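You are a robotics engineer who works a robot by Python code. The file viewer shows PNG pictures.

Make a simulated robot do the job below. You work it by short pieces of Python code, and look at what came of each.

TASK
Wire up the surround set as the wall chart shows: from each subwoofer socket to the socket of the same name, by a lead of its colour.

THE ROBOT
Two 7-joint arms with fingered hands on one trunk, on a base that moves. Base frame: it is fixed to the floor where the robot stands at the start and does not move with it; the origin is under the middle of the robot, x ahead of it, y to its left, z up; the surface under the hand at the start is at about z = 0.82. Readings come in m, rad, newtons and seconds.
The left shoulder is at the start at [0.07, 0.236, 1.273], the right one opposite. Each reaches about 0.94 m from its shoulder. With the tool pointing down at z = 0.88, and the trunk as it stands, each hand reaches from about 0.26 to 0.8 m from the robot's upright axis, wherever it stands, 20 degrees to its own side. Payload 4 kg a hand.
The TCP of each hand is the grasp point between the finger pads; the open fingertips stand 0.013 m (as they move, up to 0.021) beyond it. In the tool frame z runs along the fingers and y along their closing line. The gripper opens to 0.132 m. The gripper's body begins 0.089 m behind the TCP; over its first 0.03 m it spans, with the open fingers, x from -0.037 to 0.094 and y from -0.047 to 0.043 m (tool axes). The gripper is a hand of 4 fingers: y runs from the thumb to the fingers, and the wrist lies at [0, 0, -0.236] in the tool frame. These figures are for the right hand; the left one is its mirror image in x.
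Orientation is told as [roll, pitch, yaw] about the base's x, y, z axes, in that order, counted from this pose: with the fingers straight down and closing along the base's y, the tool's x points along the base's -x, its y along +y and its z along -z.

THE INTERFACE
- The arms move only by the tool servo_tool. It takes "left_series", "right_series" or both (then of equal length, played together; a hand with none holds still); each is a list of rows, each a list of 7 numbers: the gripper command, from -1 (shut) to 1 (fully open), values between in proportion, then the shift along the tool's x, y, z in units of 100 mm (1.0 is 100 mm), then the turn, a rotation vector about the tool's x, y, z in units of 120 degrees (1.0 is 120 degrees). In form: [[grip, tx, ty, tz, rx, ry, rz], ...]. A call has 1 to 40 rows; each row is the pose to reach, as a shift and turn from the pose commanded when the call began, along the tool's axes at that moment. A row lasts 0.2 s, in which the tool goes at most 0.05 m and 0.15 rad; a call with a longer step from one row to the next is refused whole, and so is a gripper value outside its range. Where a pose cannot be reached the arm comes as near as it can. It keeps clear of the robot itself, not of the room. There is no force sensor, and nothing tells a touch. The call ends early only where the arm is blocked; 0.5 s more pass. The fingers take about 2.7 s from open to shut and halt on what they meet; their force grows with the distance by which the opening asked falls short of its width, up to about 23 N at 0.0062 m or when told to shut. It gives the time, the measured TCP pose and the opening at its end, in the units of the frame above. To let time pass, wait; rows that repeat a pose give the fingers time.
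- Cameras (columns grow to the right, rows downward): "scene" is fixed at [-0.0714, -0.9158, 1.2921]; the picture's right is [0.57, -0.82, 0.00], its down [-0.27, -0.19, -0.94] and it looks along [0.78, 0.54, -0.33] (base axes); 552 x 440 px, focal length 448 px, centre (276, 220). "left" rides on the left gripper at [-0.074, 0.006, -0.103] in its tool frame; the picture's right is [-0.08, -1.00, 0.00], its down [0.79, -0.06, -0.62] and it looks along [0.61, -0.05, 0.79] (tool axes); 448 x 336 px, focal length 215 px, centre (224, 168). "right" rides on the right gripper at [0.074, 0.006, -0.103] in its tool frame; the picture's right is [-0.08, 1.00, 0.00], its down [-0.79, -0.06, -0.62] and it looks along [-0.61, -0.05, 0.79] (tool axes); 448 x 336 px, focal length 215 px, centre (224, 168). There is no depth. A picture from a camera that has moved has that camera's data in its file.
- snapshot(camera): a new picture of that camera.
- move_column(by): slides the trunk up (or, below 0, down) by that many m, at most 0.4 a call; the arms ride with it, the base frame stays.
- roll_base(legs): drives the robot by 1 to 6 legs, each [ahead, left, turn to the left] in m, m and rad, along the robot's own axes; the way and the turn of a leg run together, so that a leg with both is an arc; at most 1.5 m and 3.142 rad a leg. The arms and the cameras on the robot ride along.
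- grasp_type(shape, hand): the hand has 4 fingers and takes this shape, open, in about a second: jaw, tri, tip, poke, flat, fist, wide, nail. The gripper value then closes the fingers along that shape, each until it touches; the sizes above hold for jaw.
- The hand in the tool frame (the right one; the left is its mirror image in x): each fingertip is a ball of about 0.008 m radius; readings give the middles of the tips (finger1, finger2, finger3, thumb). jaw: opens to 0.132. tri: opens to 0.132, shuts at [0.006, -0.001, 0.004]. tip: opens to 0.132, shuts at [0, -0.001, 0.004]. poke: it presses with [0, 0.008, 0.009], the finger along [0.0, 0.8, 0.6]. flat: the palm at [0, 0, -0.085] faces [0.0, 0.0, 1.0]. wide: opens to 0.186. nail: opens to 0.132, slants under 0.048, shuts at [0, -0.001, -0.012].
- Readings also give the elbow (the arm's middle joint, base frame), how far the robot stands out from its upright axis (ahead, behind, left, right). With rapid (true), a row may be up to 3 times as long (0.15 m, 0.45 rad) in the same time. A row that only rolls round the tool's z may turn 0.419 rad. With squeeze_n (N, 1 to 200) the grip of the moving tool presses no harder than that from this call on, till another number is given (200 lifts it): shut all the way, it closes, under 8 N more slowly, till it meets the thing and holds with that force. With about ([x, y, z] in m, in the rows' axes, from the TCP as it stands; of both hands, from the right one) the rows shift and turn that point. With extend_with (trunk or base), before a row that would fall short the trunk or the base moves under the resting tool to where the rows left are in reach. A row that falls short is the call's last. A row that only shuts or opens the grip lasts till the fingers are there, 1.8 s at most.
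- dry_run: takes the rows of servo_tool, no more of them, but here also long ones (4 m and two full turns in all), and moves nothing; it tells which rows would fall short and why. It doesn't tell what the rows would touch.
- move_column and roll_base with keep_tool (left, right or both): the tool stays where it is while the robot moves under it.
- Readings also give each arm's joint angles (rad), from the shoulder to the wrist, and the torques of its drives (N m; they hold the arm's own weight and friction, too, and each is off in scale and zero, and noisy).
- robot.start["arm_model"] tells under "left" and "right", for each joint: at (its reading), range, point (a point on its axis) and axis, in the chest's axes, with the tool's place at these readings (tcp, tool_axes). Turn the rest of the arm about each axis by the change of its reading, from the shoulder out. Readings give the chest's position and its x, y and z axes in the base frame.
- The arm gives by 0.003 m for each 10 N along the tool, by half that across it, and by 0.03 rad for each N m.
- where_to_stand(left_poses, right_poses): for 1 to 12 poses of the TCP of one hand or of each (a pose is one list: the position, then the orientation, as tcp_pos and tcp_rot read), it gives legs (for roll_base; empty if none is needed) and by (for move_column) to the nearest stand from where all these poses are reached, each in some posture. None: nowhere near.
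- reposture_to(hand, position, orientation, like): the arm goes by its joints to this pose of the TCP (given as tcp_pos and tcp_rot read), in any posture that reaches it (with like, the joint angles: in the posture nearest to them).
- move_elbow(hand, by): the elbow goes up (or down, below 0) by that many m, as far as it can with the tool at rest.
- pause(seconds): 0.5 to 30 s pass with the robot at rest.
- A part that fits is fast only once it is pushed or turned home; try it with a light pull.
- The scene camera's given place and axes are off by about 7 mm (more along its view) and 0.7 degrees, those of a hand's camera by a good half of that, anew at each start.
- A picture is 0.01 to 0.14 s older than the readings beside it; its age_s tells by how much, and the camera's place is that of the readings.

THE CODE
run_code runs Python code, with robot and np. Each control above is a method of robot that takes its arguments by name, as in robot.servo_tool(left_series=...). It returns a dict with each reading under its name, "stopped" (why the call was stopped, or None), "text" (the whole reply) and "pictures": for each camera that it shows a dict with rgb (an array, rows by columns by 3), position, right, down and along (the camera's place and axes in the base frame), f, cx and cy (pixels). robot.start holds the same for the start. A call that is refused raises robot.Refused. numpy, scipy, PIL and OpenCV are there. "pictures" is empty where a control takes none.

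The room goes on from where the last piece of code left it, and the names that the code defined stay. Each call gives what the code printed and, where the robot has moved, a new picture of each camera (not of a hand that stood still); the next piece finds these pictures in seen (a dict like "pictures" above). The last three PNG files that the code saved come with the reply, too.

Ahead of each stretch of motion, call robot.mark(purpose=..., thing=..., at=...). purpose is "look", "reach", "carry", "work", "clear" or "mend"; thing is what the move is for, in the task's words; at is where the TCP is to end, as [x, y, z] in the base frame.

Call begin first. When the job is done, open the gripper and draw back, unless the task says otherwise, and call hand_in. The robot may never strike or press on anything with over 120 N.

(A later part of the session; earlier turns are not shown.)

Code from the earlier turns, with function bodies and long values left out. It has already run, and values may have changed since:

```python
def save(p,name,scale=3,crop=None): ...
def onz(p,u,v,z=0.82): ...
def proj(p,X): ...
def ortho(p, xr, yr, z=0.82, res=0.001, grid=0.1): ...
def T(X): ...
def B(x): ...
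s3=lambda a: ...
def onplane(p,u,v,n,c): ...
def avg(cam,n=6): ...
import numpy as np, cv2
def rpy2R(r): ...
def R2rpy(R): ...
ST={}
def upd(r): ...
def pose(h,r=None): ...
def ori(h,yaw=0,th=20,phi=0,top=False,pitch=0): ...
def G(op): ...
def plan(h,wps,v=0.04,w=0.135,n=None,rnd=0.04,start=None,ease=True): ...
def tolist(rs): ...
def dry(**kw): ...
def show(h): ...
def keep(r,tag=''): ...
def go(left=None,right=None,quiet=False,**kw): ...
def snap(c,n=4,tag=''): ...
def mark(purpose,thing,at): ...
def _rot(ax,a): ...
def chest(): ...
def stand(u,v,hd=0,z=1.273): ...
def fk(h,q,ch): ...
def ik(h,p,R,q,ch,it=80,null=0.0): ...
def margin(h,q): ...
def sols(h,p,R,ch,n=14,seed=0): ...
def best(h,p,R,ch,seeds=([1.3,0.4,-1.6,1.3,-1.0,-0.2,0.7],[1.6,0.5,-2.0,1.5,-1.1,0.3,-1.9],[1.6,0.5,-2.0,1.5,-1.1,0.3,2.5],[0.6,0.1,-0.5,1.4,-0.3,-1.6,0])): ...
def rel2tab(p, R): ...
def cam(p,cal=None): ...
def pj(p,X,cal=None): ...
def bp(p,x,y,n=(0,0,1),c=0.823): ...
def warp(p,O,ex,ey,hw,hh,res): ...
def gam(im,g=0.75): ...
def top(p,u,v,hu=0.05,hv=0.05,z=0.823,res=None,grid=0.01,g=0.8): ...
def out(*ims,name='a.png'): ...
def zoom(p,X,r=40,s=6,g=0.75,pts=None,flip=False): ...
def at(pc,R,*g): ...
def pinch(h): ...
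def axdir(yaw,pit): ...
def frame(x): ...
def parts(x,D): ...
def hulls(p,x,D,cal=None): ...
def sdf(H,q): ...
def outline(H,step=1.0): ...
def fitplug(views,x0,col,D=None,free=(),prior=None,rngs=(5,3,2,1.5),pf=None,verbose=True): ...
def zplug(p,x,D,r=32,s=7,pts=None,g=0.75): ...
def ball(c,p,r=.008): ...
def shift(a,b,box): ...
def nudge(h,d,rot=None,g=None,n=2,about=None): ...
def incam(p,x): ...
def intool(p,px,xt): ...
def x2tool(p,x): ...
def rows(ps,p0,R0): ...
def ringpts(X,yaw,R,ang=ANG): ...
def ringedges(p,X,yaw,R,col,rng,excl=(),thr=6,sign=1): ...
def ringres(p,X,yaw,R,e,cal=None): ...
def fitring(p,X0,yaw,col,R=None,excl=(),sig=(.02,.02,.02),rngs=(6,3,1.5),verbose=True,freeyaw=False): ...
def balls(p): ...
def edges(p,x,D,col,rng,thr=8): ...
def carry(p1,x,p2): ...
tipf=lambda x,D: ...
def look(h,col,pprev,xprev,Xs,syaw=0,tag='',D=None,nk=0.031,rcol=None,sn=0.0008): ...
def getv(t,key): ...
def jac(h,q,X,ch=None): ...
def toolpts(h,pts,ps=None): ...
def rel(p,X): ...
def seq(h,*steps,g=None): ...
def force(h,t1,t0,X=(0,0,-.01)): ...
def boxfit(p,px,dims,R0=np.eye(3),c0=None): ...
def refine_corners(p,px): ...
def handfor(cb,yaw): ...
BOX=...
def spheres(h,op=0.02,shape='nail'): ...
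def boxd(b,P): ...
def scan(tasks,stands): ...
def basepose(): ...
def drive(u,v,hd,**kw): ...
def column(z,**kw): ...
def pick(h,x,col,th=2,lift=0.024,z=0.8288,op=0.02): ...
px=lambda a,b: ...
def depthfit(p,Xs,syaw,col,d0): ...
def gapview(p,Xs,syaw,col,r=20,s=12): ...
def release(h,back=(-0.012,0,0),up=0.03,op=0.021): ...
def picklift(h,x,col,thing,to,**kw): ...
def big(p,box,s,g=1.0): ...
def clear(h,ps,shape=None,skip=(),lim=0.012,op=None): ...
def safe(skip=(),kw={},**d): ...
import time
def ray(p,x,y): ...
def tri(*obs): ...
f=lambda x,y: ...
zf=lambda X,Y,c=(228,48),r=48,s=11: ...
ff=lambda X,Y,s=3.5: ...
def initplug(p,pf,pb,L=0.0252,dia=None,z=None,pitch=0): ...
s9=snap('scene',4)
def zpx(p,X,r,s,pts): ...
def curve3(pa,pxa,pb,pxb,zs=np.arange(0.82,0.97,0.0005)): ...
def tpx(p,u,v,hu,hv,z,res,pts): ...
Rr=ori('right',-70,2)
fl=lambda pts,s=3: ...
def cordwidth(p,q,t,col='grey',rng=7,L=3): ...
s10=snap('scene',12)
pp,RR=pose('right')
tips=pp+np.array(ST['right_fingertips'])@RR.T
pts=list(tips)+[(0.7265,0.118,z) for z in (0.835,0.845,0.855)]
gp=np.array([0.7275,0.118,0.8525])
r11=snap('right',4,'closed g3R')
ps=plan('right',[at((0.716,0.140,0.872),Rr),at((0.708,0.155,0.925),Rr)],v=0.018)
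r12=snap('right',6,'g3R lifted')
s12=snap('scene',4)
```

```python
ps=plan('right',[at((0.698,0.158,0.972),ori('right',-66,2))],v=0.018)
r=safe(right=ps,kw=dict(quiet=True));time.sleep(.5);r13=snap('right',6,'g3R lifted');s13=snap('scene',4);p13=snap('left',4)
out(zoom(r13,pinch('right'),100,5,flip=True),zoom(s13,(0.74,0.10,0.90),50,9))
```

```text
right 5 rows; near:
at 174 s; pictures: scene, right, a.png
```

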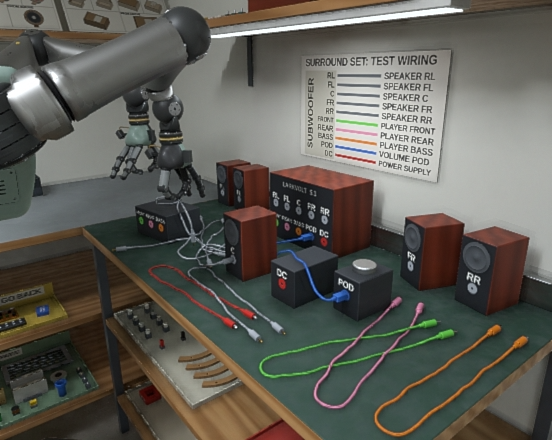

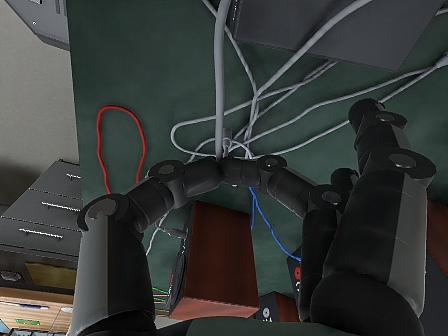

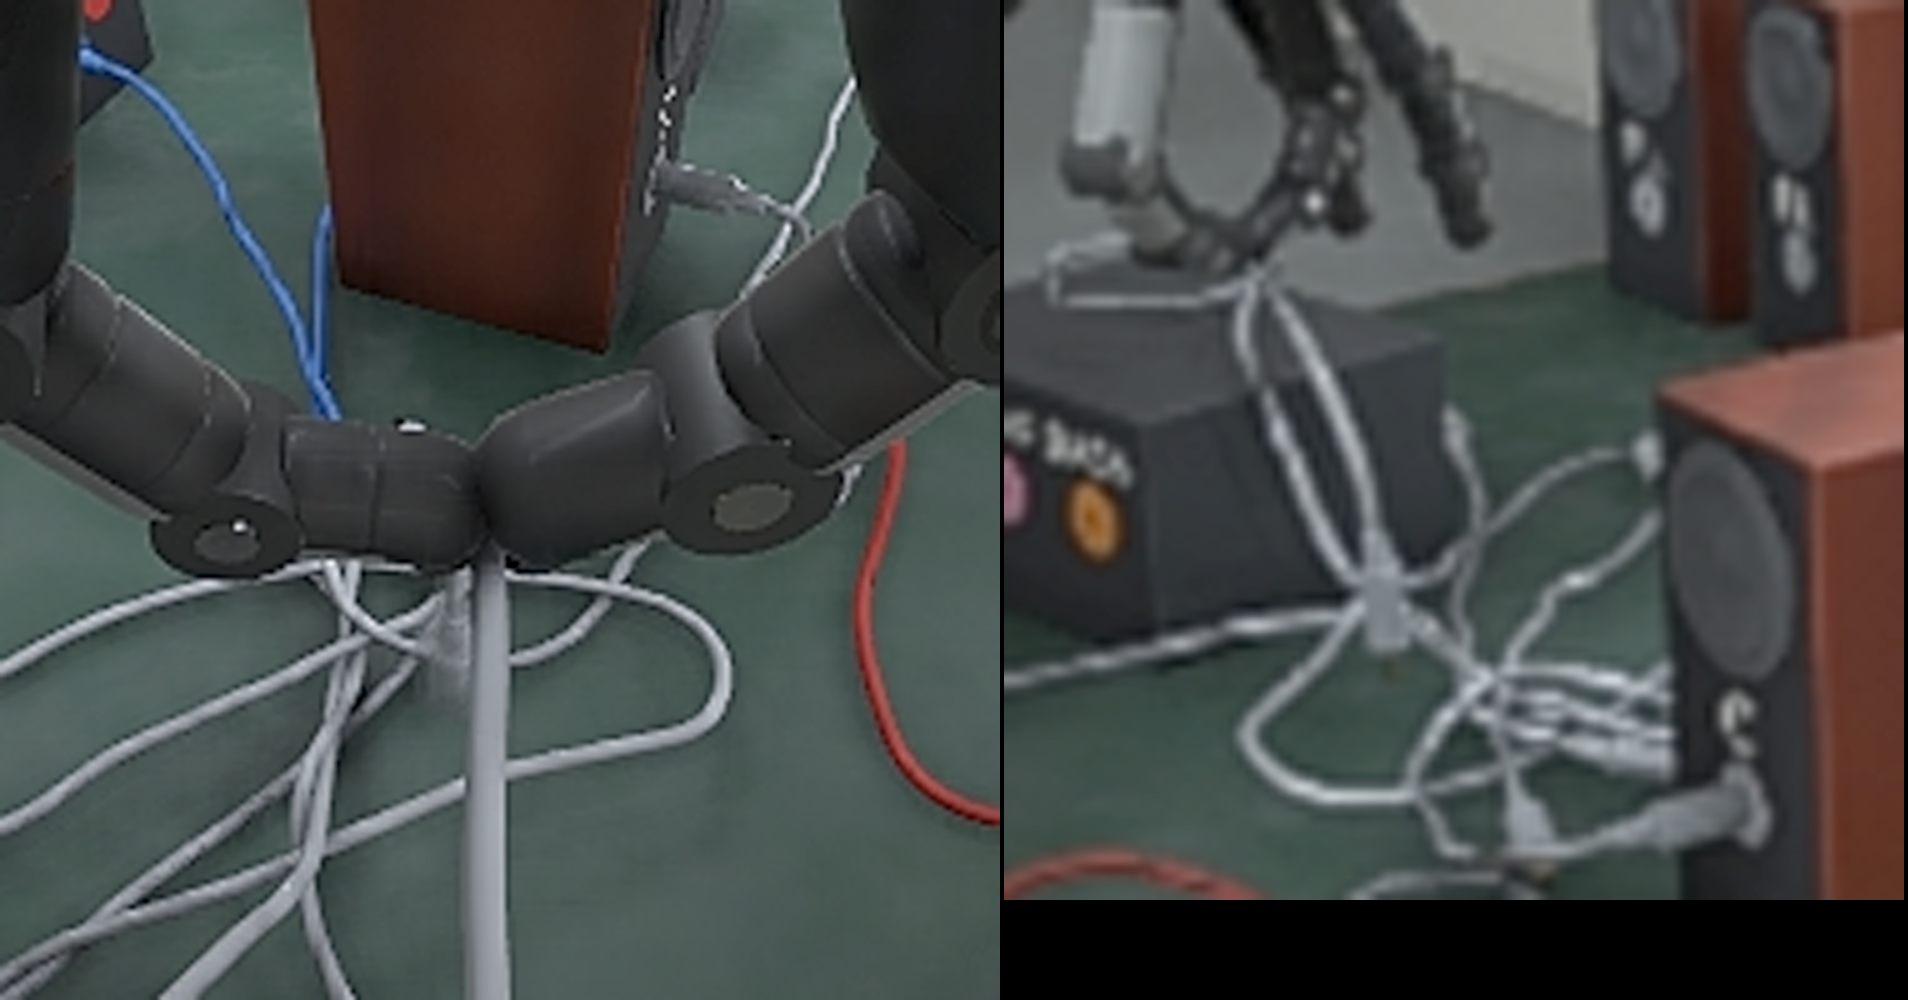

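```python
Rr=ori('right',-25,2)
mark('mend','grey lead, freed plug laid flat',(0.803,0.163,0.84))
ps=plan('right',[at((0.878,0.128,0.968),Rr),at((0.872,0.131,0.932),Rr),at((0.835,0.148,0.878),Rr),at((0.806,0.161,0.856),Rr)],v=0.024,rnd=0.02)
r=safe(right=ps,kw=dict(quiet=True));time.sleep(.5);r14=snap('right',6,'g3R laid');s14=snap('scene',4);p14=snap('left',4)
out(cv2.resize(gam(r14['rgb'],.8),None,fx=2,fy=2,interpolation=cv2.INTER_CUBIC)[::-1,::-1],zoom(p14,(0.85,0.15,0.83),60,6,flip=True))
```

```text
right 16 rows; near: player-spare -1mm@15
Traceback (most recent call last):
  File "code120", line 4, in <module>
    r=safe(right=ps,kw=dict(quiet=True));time.sleep(.5);r14=snap('right',6,'g3R laid');s14=snap('scene',4);p14=snap('left',4)
RuntimeError: NOT MOVED
at 174 s; pictures: scene
```

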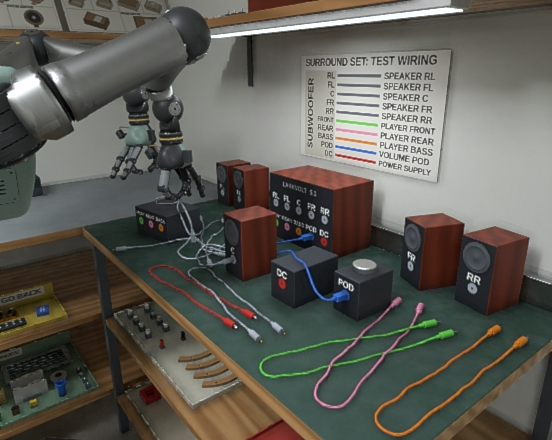

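```python
_sph=spheres
def spheres(h,op=0.02,shape='nail'):
    P,r,nm=_sph(h,op,shape)
    if shape=='nail' and op<0.002 and ST[h+'_opening']<0.002:
        E=np.array([(x,y,z) for x in(-.023,.023) for y,z in((.0775,.004),(.07,-.02))]);P=np.vstack([P,E]);r=np.r_[r,[.0085]*4];nm=nm+['spare']*4
    return P,r,nm
Rr=ori('right',-30,2)
ps=plan('right',[at((0.882,0.112,0.968),Rr),at((0.877,0.115,0.932),Rr),at((0.842,0.135,0.878),Rr),at((0.815,0.150,0.856),Rr)],v=0.024,rnd=0.02)
r=safe(right=ps,kw=dict(quiet=True));time.sleep(.5);r14=snap('right',6,'g3R laid');s14=snap('scene',4);p14=snap('left',4)
out(cv2.resize(gam(r14['rgb'],.8),None,fx=2,fy=2,interpolation=cv2.INTER_CUBIC)[::-1,::-1],zoom(p14,(0.85,0.15,0.83),60,6,flip=True))
```

```text
right 16 rows; near: bench-spare 10mm@15
at 178 s; pictures: scene, right, a.png
```

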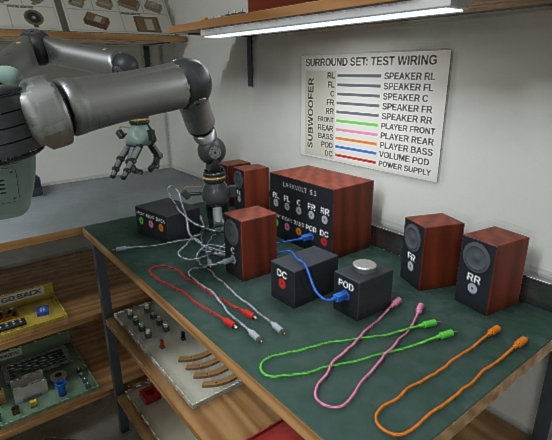

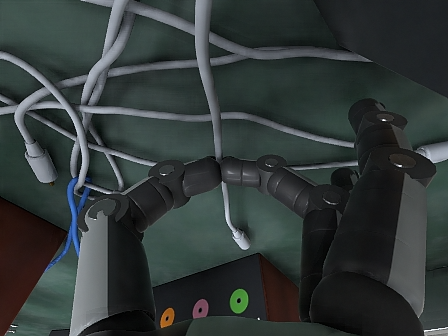

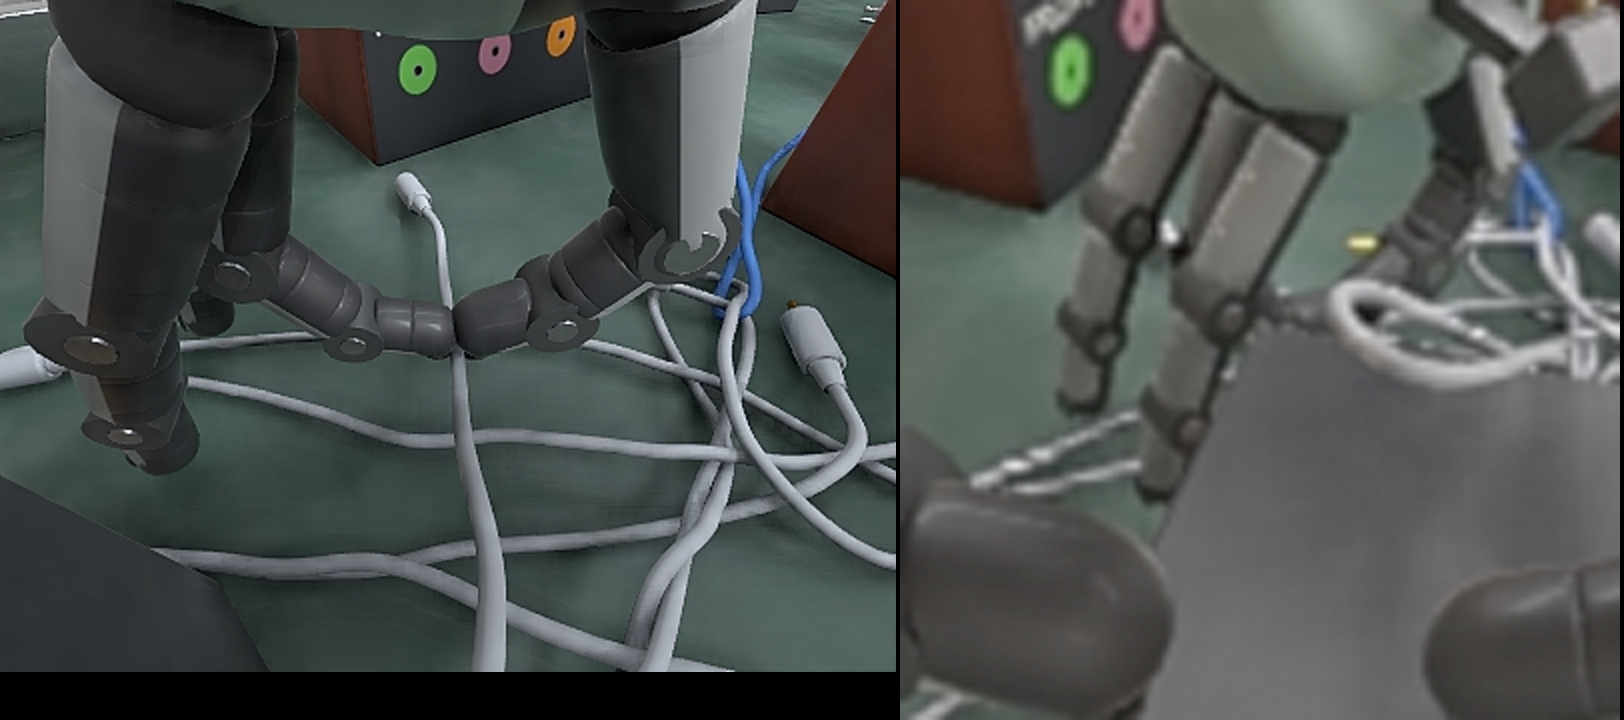

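```python
mark('clear','grey lead',(0.80,0.13,0.965))
p0,R0=pose('right')
r=go(right=[(p0,R0,G(0.02))],quiet=True);time.sleep(.5)
ps=plan('right',[at((0.815,0.148,0.89),Rr),at((0.785,0.11,0.985),ori('right',-5,-6))],v=0.03)
r=safe(right=ps,kw=dict(quiet=True));time.sleep(.5);r15=snap('right',8,'heap');s15=snap('scene',4);p15=snap('left',4)
out(top(r15,0.82,0.12,0.16,0.22,z=0.826,res=0.0003,grid=0.05))
out(top(p15,0.78,0.30,0.24,0.22,z=0.826,res=0.0006,grid=0.05),zoom(s15,(0.74,0.10,0.88),50,9),name='b.png')
```

```text
right 7 rows; near:
at 181 s; pictures: scene, right, a.png, b.png
```

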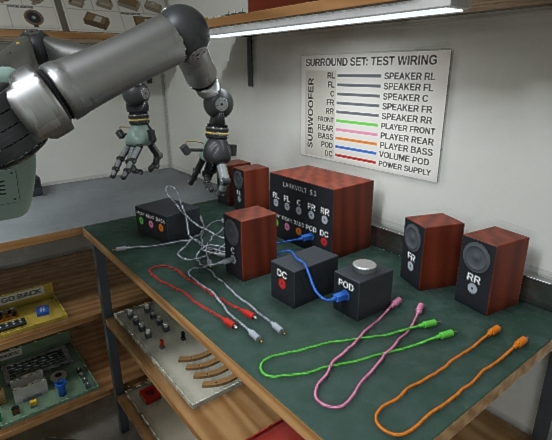

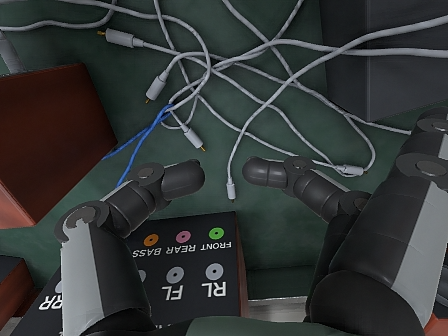

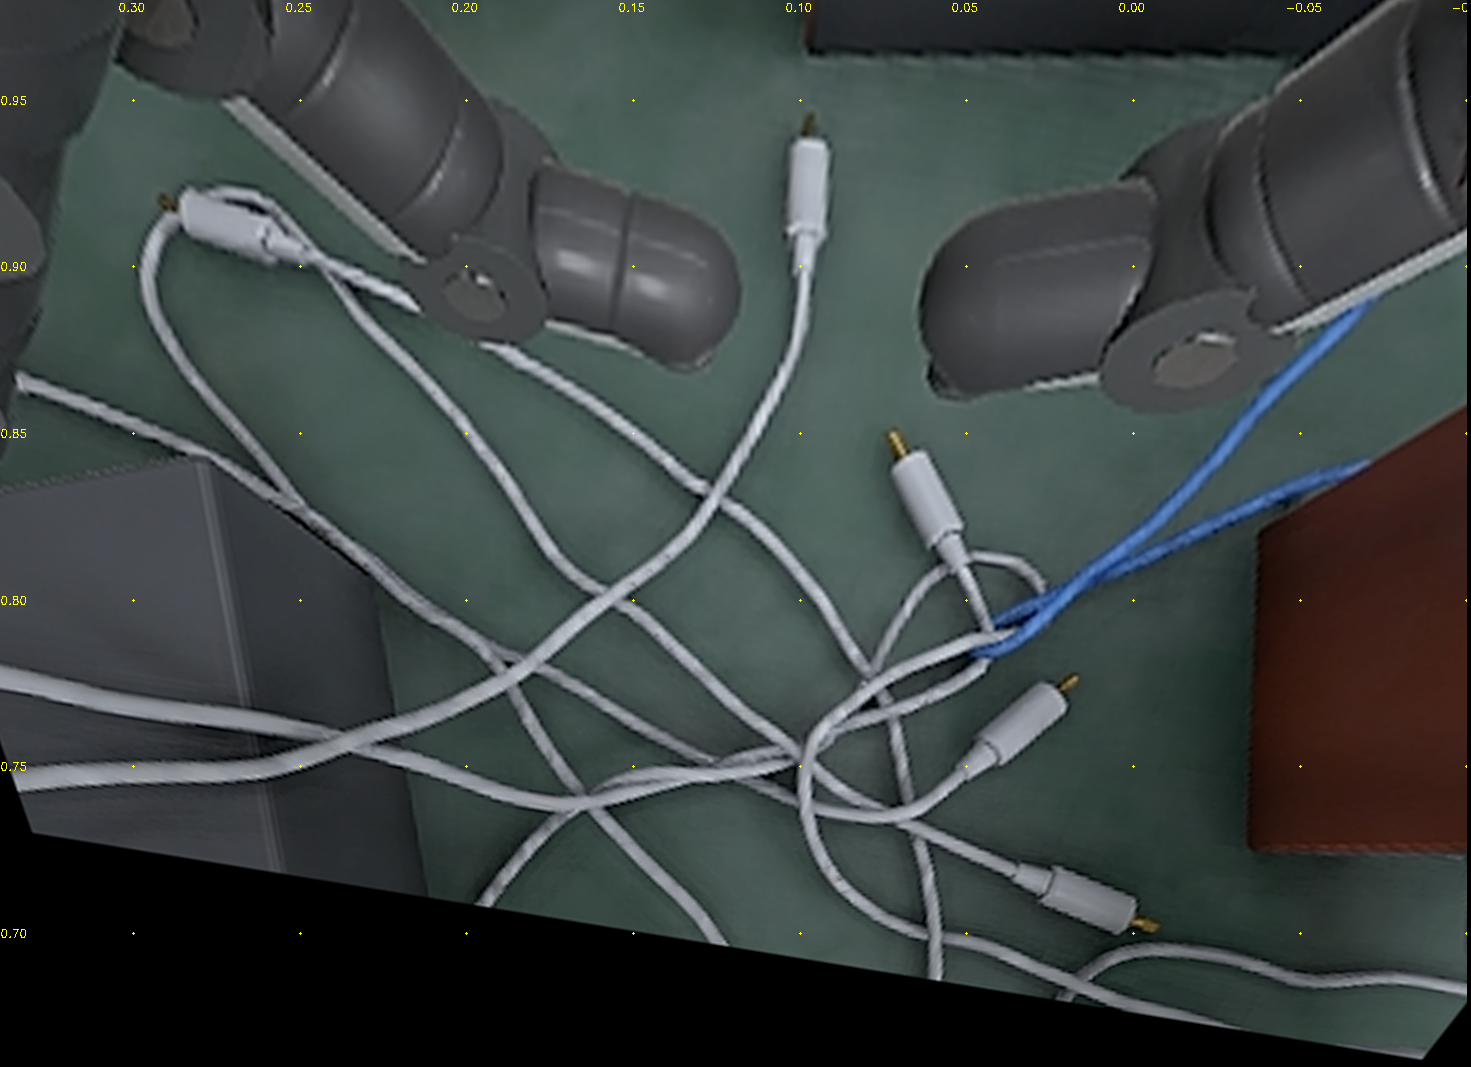

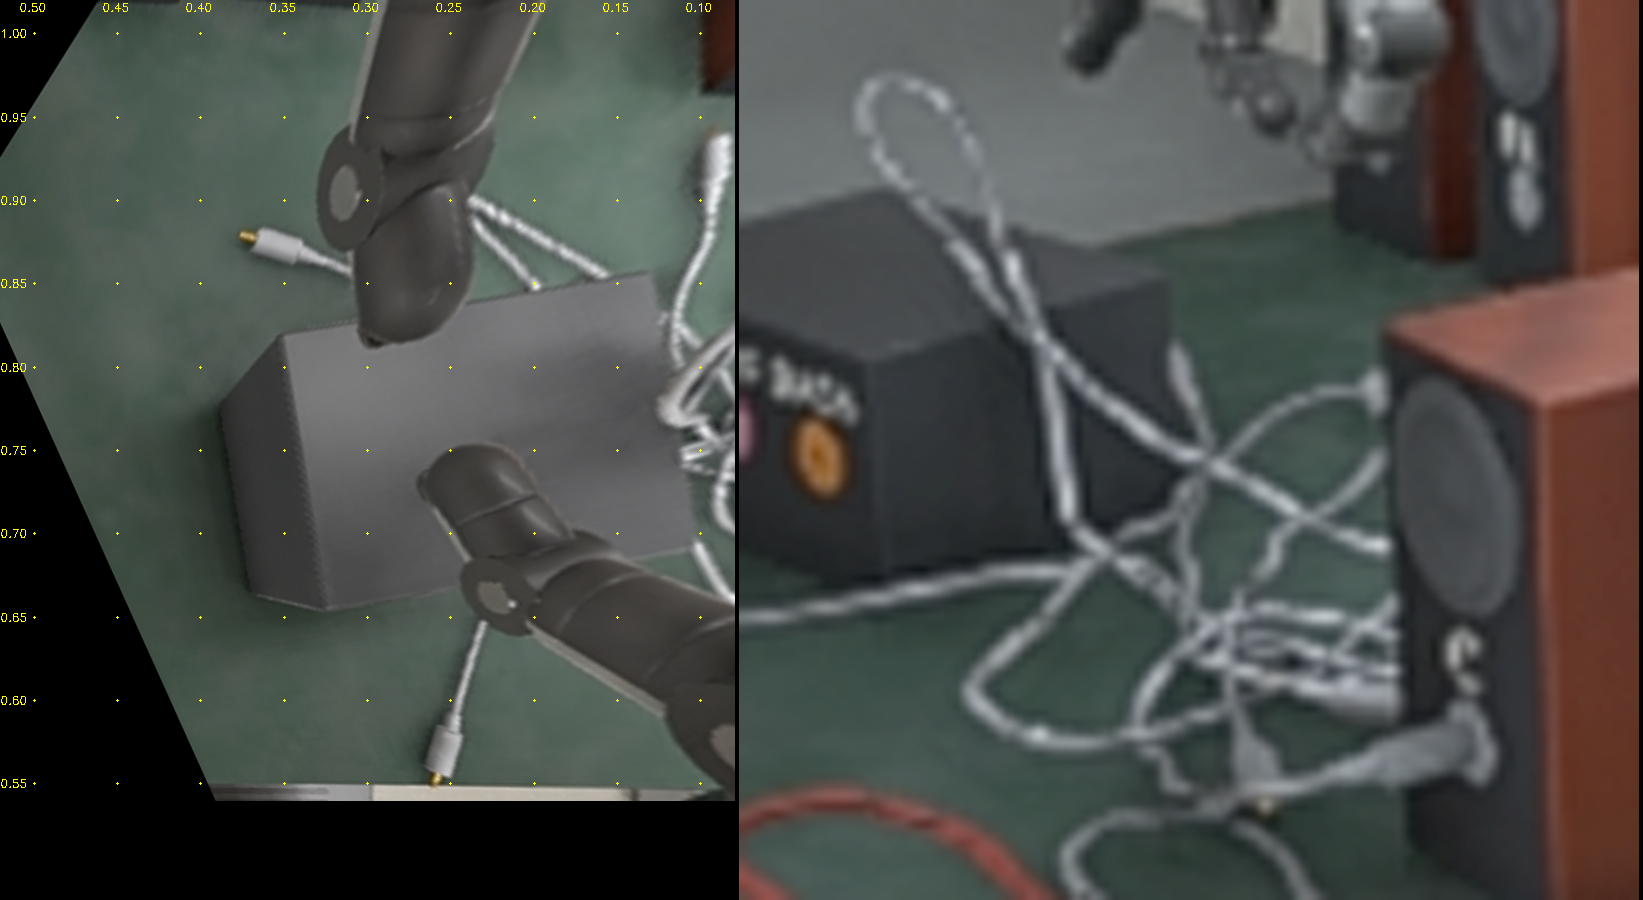

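```python
Rl=ori('left',38,2)
gp=np.array([0.866,0.211,0.856])
mark('reach','grey lead g4, to draw it out of the heap',(0.866,0.211,0.817))
psl=plan('left',[at((0.84,0.30,0.99),ori('left',15,2),G(0.016)),at((0.866,0.215,0.91),Rl,G(0.014)),at(gp,Rl,G(0.014))],v=0.04)
psr=plan('right',[at((0.75,0.005,1.035),ori('right',-5,-4))],v=0.03)
r=safe(left=psl,right=psr);time.sleep(.5);p16=snap('left',4,'over g4');r16=snap('right',6)
out(top(p16,0.866,0.211,0.06,0.07,z=0.8225,res=0.0002,grid=0.01),cv2.resize(gam(r16['rgb'],.8),None,fx=2,fy=2,interpolation=cv2.INTER_CUBIC)[::-1,::-1])
```

```text
left 17 rows; near: 
right 6 rows; near: 
t 185.3 rows 17 err mm [ 0.6  0.9 -1.2] deg [0.3  0.08 0.13]
left tcp [0.8685 0.2102 0.8426] z [ 0.026  0.027 -0.999] y [ 0.617 -0.787 -0.005] open 0.0162 q [ 1.7   0.06 -2.08  1.03 -1.2   0.32  1.67] elbow [0.64 0.37 1.24]
t 185.3 rows 17 err mm [ 0.6  3.3 -0.4] deg [0.18 0.05 0.16]
right tcp [0.75   0.0109 1.0224] z [-0.07   0.009 -0.997] y [0.084 0.996 0.003] open 0.019 q [ 2.21  0.4  -2.13  1.71 -1.23  0.61  1.32] elbow [ 0.57 -0.2   1.4 ]
at 185 s; pictures: scene, right, left, a.png
```

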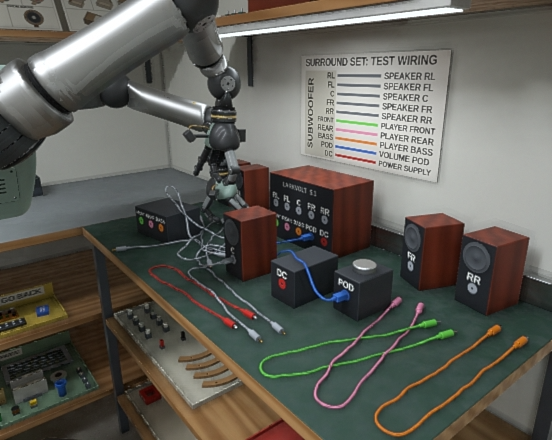

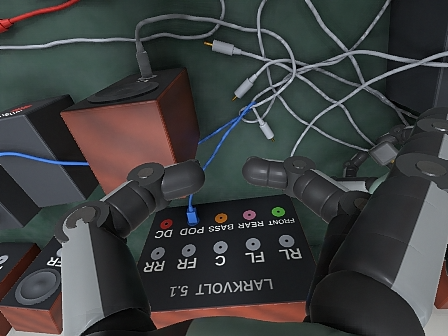

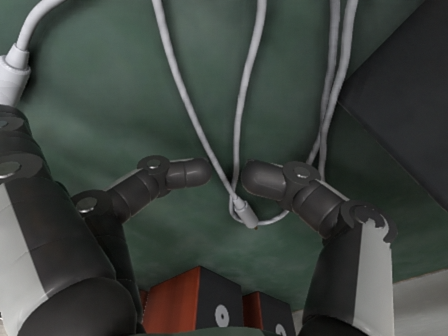

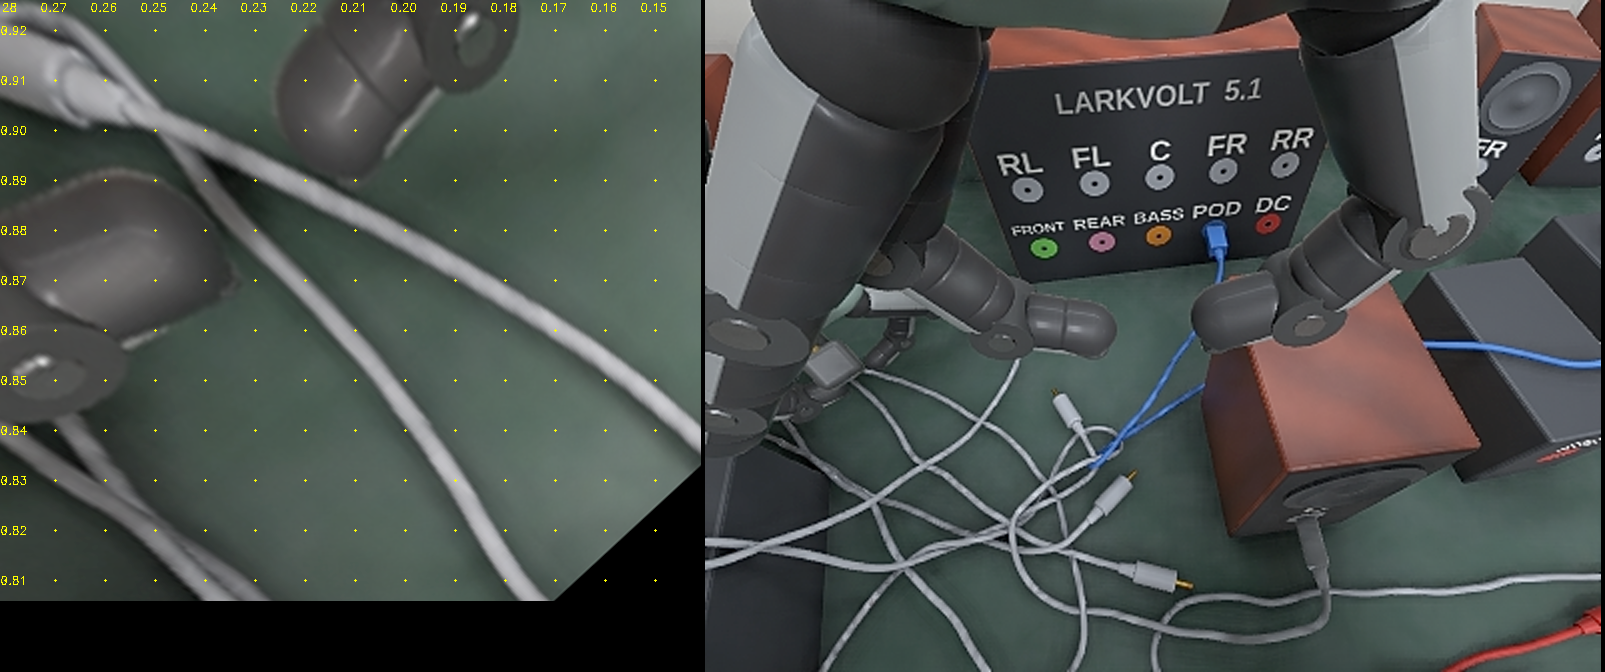

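```python
Rl=ori('left',43,2);gp=np.array([0.8605,0.2135,0.8292])
ps=plan('left',[at(gp+[0,0,.012],Rl,G(0.013)),at(gp,Rl,G(0.013))],v=0.012,rnd=.006);ps+=[(ps[-1][0],Rl,-1.0)]
r=safe(left=ps,kw=dict(squeeze_n=8));time.sleep(.5);p17=snap('left',3)
mark('carry','grey lead g4, drawn out of the heap',(0.90,0.30,0.865))
r=go(left=nudge('left',(0.004,0.004,0.02),n=2),quiet=True,squeeze_n=12);time.sleep(.4);p18=snap('left',3)
print(ST['left_opening'],ST['left_fingertips'])
out(zoom(p17,pj(p18,pinch('left')),80,5,flip=True),zoom(p18,pinch('left'),80,5,flip=True))
```

```text
left 5 rows; near: bench-spare -1mm@3, bench-tip 0mm@3, bench-thumb 8mm@3, bench-finger 8mm@3, player-palm 12mm@3
t 187.6 rows 5 err mm [-0.4  0.4  2. ] deg [-0.01 -0.33 -0.02]
left tcp [0.8621 0.2123 0.819 ] z [ 0.031  0.024 -0.999] y [ 0.682 -0.732  0.004] open 0.0 q [ 1.65  0.08 -2.06  1.05 -1.18  0.26  1.76] elbow [0.64 0.38 1.22]
0.0 [[-0.0232, 0.0885, -0.0011], [-0.0003, 0.006, -0.0105], [0.0233, 0.0849, 0.0001], [-0.0004, -0.0073, -0.0112]]
at 188 s; pictures: scene, left, a.png
```

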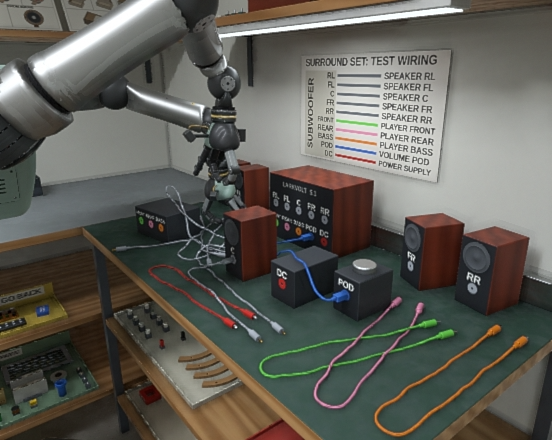

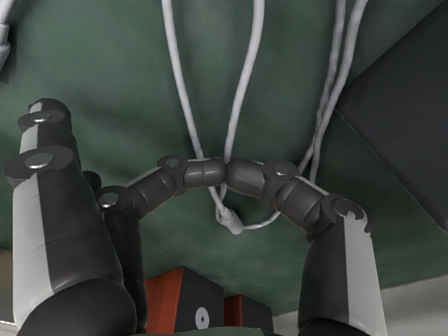

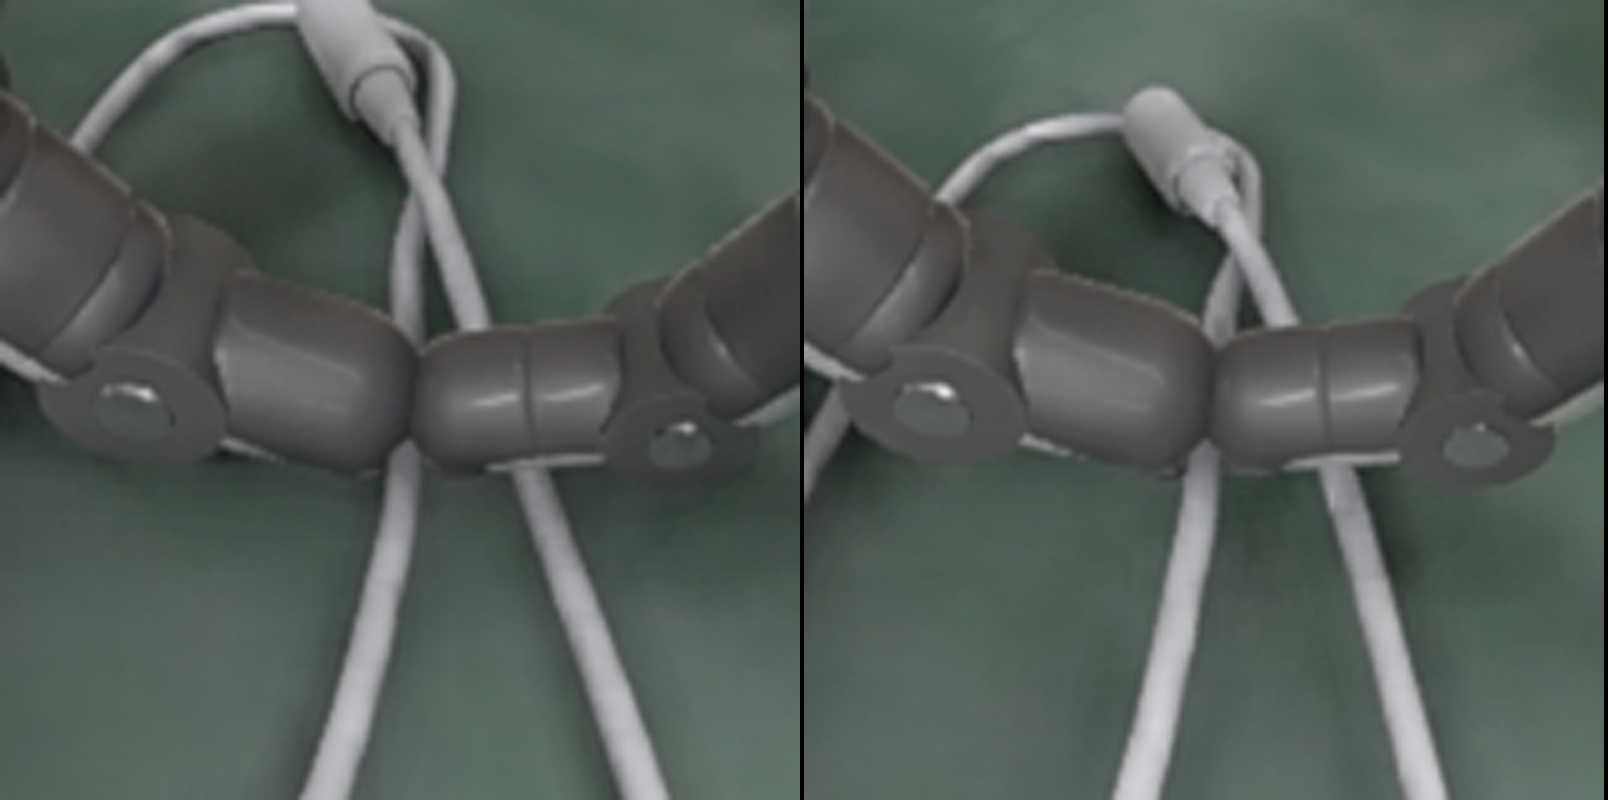

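```python
mark('carry','grey lead g4, drawn out of the heap',(0.905,0.305,0.878))
ps=plan('left',[at((0.88,0.24,0.88),ori('left',50,2)),at((0.905,0.305,0.89),ori('left',60,2))],v=0.022)
r=safe(left=ps,kw=dict(quiet=True));time.sleep(.5);p19=snap('left',3);r19=snap('right',6)
out(top(r19,0.80,0.10,0.14,0.17,z=0.826,res=0.0003,grid=0.05),cv2.resize(gam(p19['rgb'],.8),None,fx=1.5,fy=1.5,interpolation=cv2.INTER_CUBIC)[::-1,::-1])
```

```text
left 7 rows; near:
at 191 s; pictures: scene, left, a.png
```

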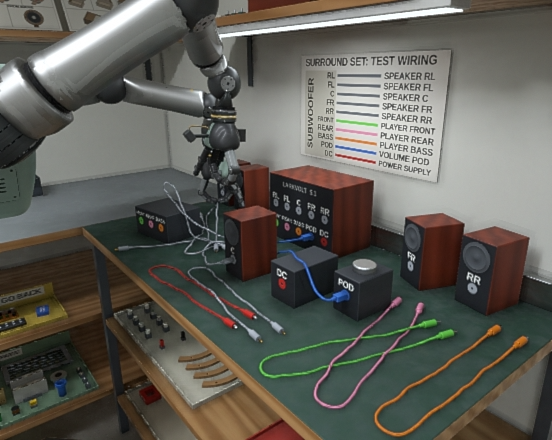

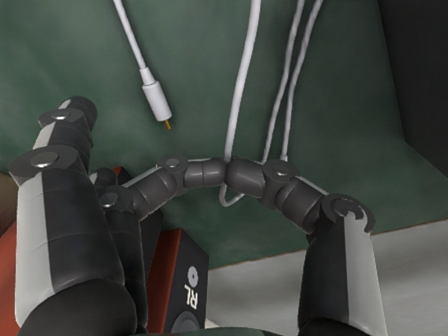

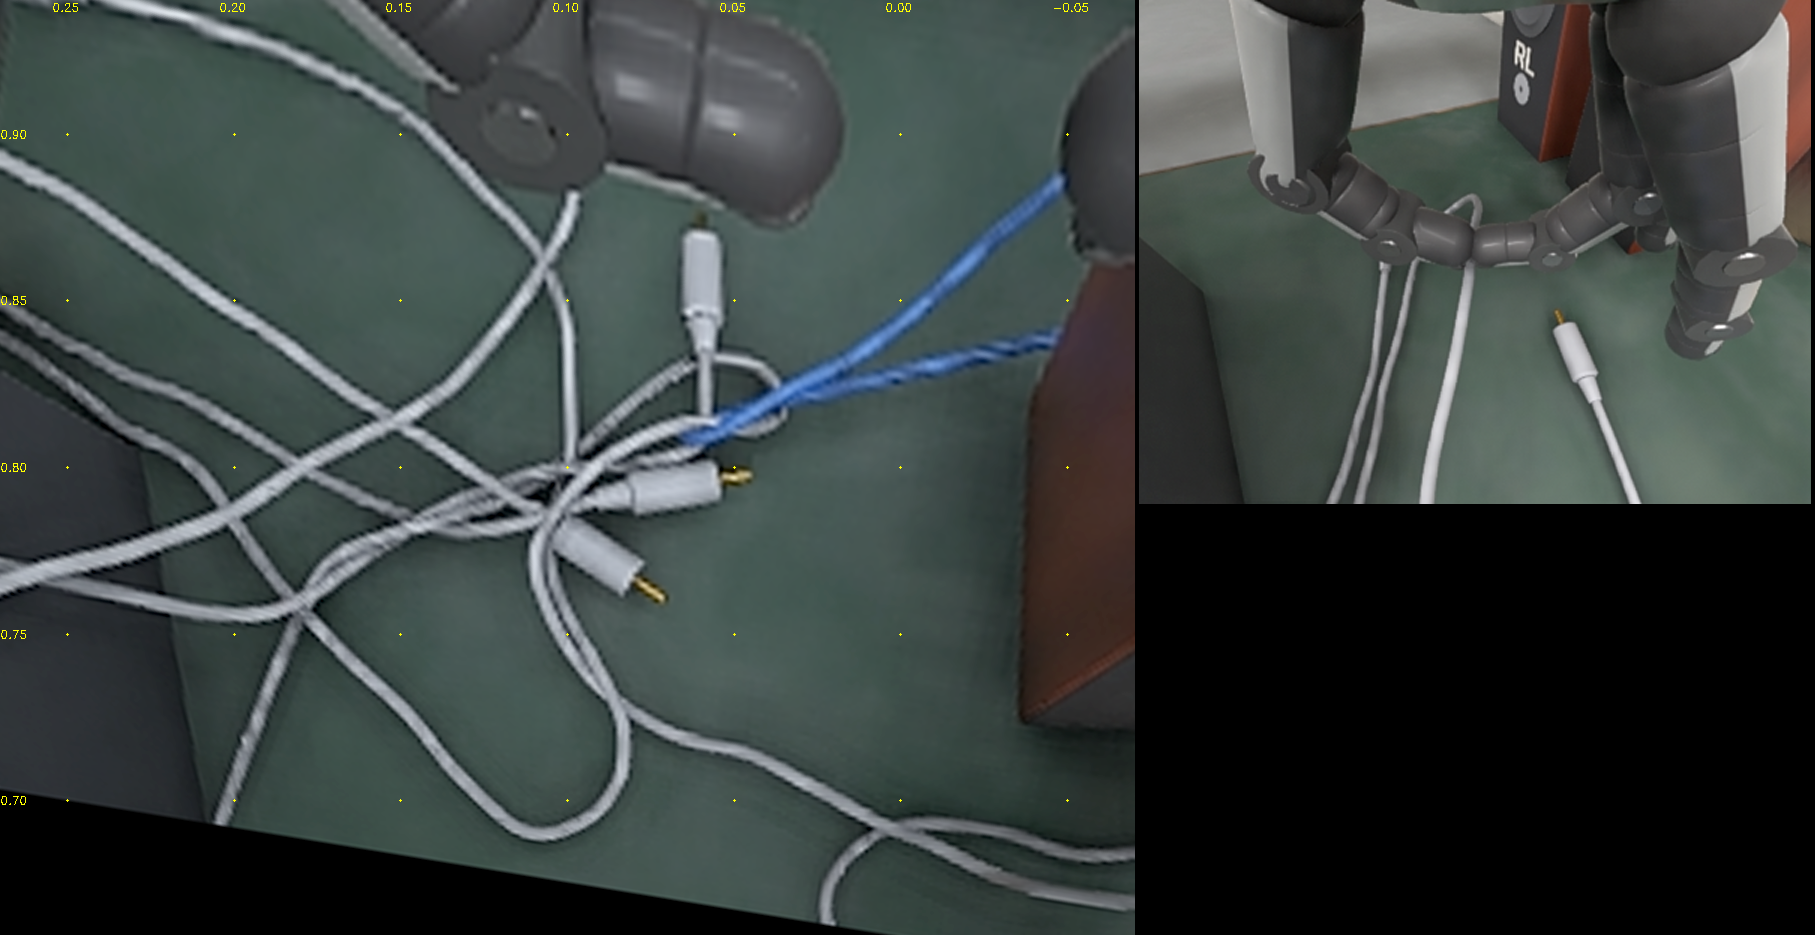

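```python
Rr=ori('right',-15,2)
mark('mend','C lead lying on a plug of grey lead g4',(0.778,0.108,0.83))
psr=plan('right',[at((0.768,0.085,0.95),ori('right',-12,0),G(0.014)),at((0.776,0.106,0.875),Rr,G(0.014))],v=0.035)
psl=plan('left',[at((0.903,0.298,0.868),ori('left',60,2))],n=len(psr))
r=safe(right=psr,left=psl,kw=dict(quiet=True));time.sleep(.5);r20=snap('right',8);s20=snap('scene',8)
out(zoom(r20,pinch('right')-[0,0,.03],100,5,flip=True),top(r20,0.79,0.10,0.06,0.07,z=0.832,res=0.0002,grid=0.01))
out(top(r19,0.79,0.10,0.06,0.07,z=0.832,res=0.0002,grid=0.01),zoom(s20,(0.77,0.10,0.84),24,18),name='b.png')
```

```text
right 8 rows; near: player-spare 8mm@7
left 8 rows; near:
at 193 s; pictures: scene, right, left, a.png, b.png
```

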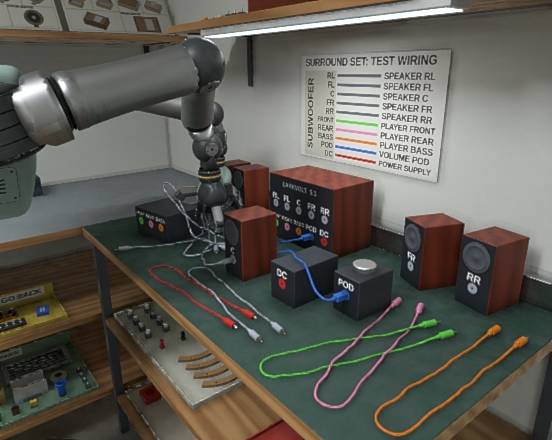

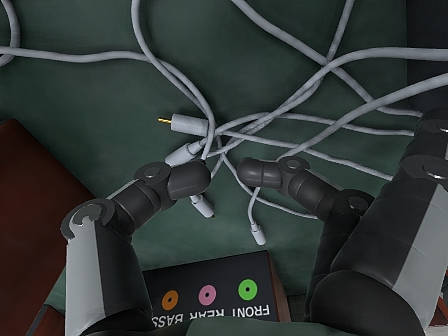

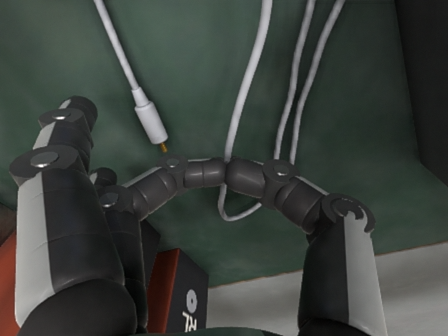

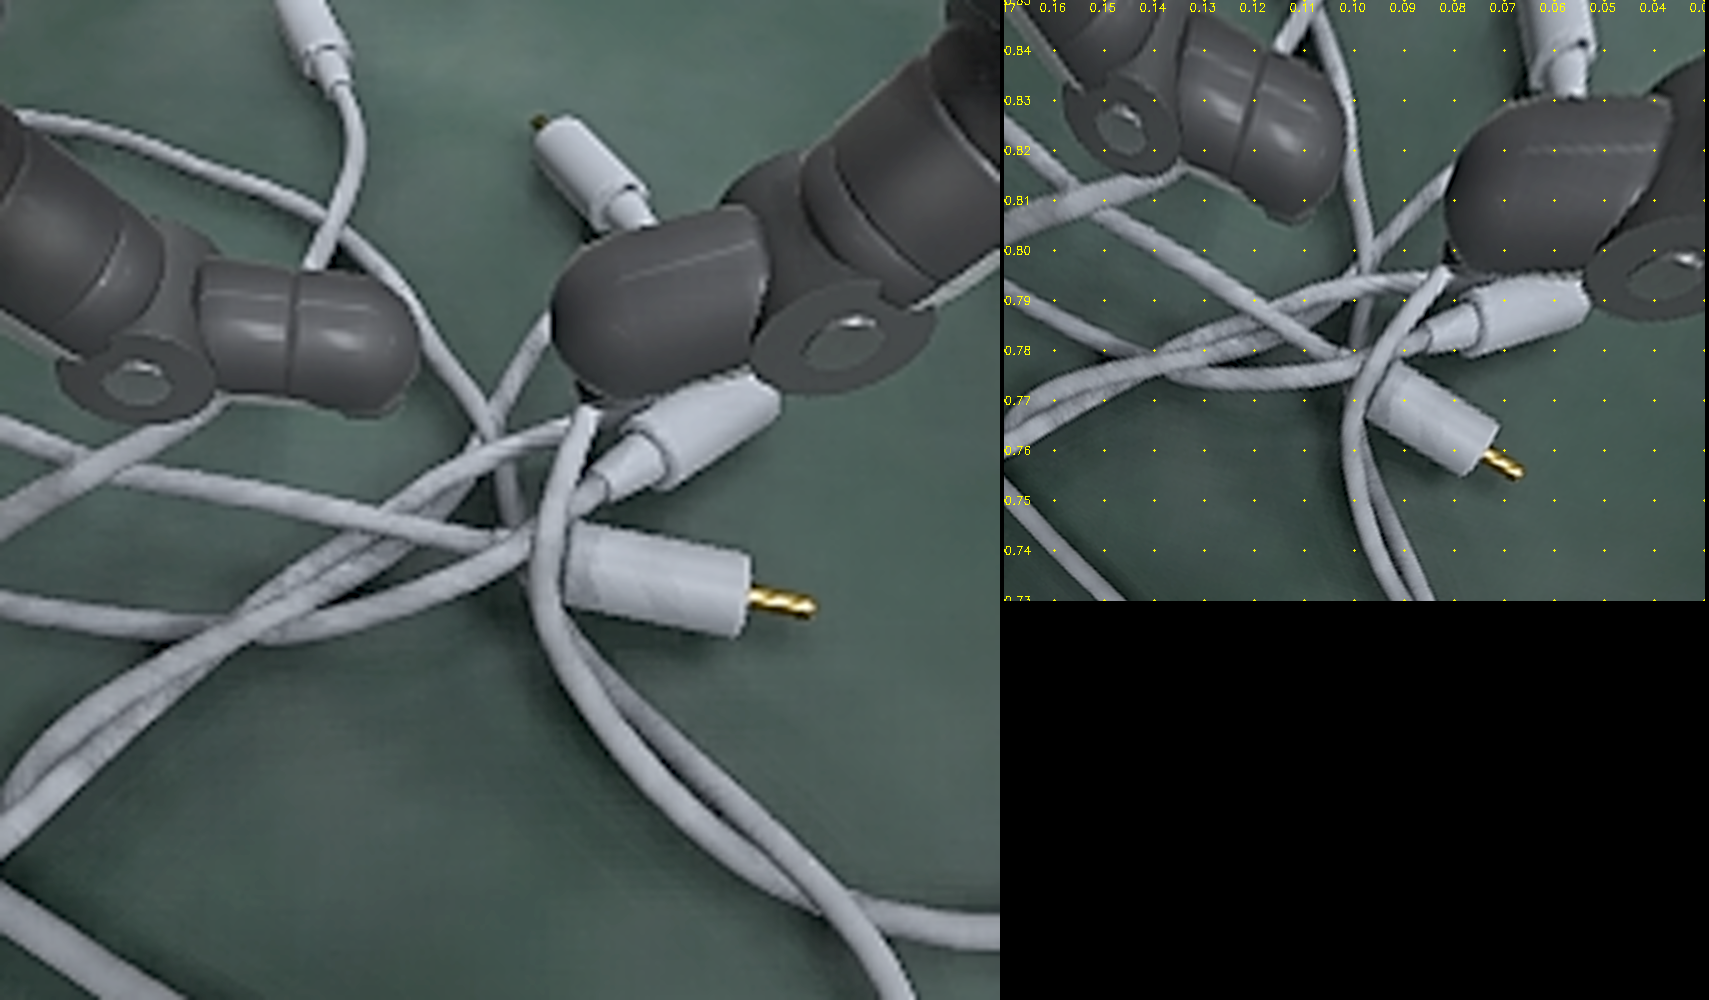

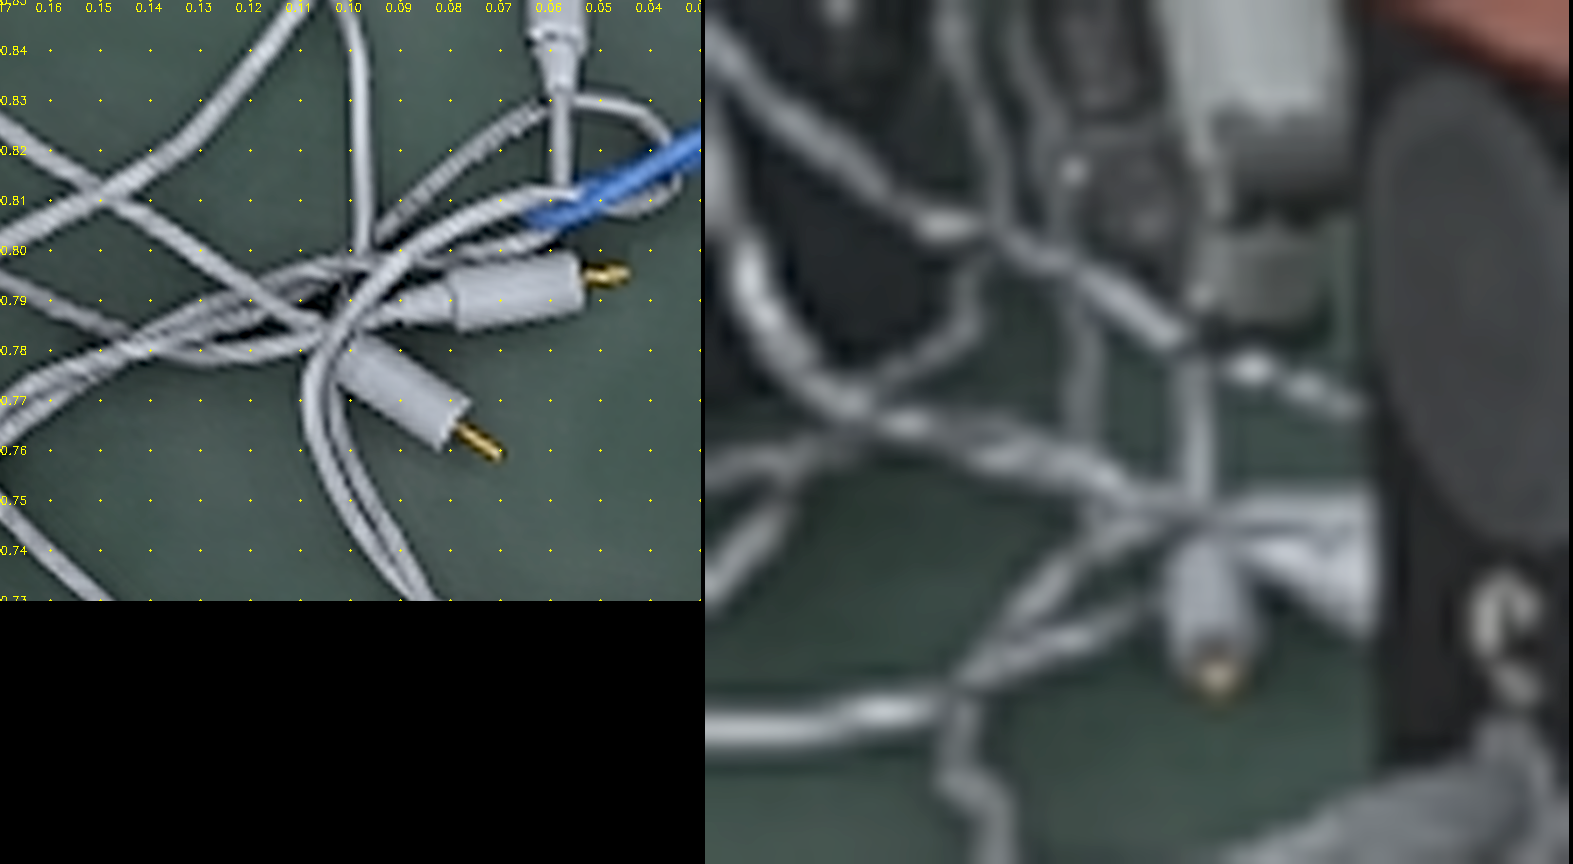

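```python
def sceneb(p):
    "scene picture with the bias found from the fingertips taken out"
    q=dict(p);q['cx']=p['cx']+0.6;q['cy']=p['cy']+3.1;return q
A=tpx(r20,0.79,0.10,0.06,0.07,0.832,0.0002,[(1400-1004,335),(1362-1004,385),(1350-1004,450),(1355-1004,500),(1375-1004,555)])
Bc=zpx(s20,(0.77,0.10,0.84),24,18,[(960-705,690),(1010-705,625),(1060-705,570),(1110-705,535),(1180-705,508),(1260-705,505)])
c=curve3(r20,A,sceneb(s20),Bc)
A=tpx(r20,0.79,0.10,0.06,0.07,0.832,0.0002,[(1375-1004,480),(1395-1004,530),(1425-1004,590)])
Bc=zpx(s20,(0.77,0.10,0.84),24,18,[(860-705,712),(960-705,690),(1060-705,640),(1160-705,600)])
c=curve3(r20,A,sceneb(s20),Bc)
```

```text
[0.7785 0.0931 0.8395] 0.08
[0.7696 0.1    0.8385] 0.08
[0.7585 0.1016 0.8355] 0.08
[0.7497 0.1    0.833 ] 0.03
[0.7395 0.0953 0.83  ] 0.07
[0.756  0.0943 0.8265] 0.09
[0.7455 0.0903 0.827 ] 0.04
[0.7328 0.0844 0.828 ] 0.02
at 193 s; pictures: none, as the robot has not moved
```

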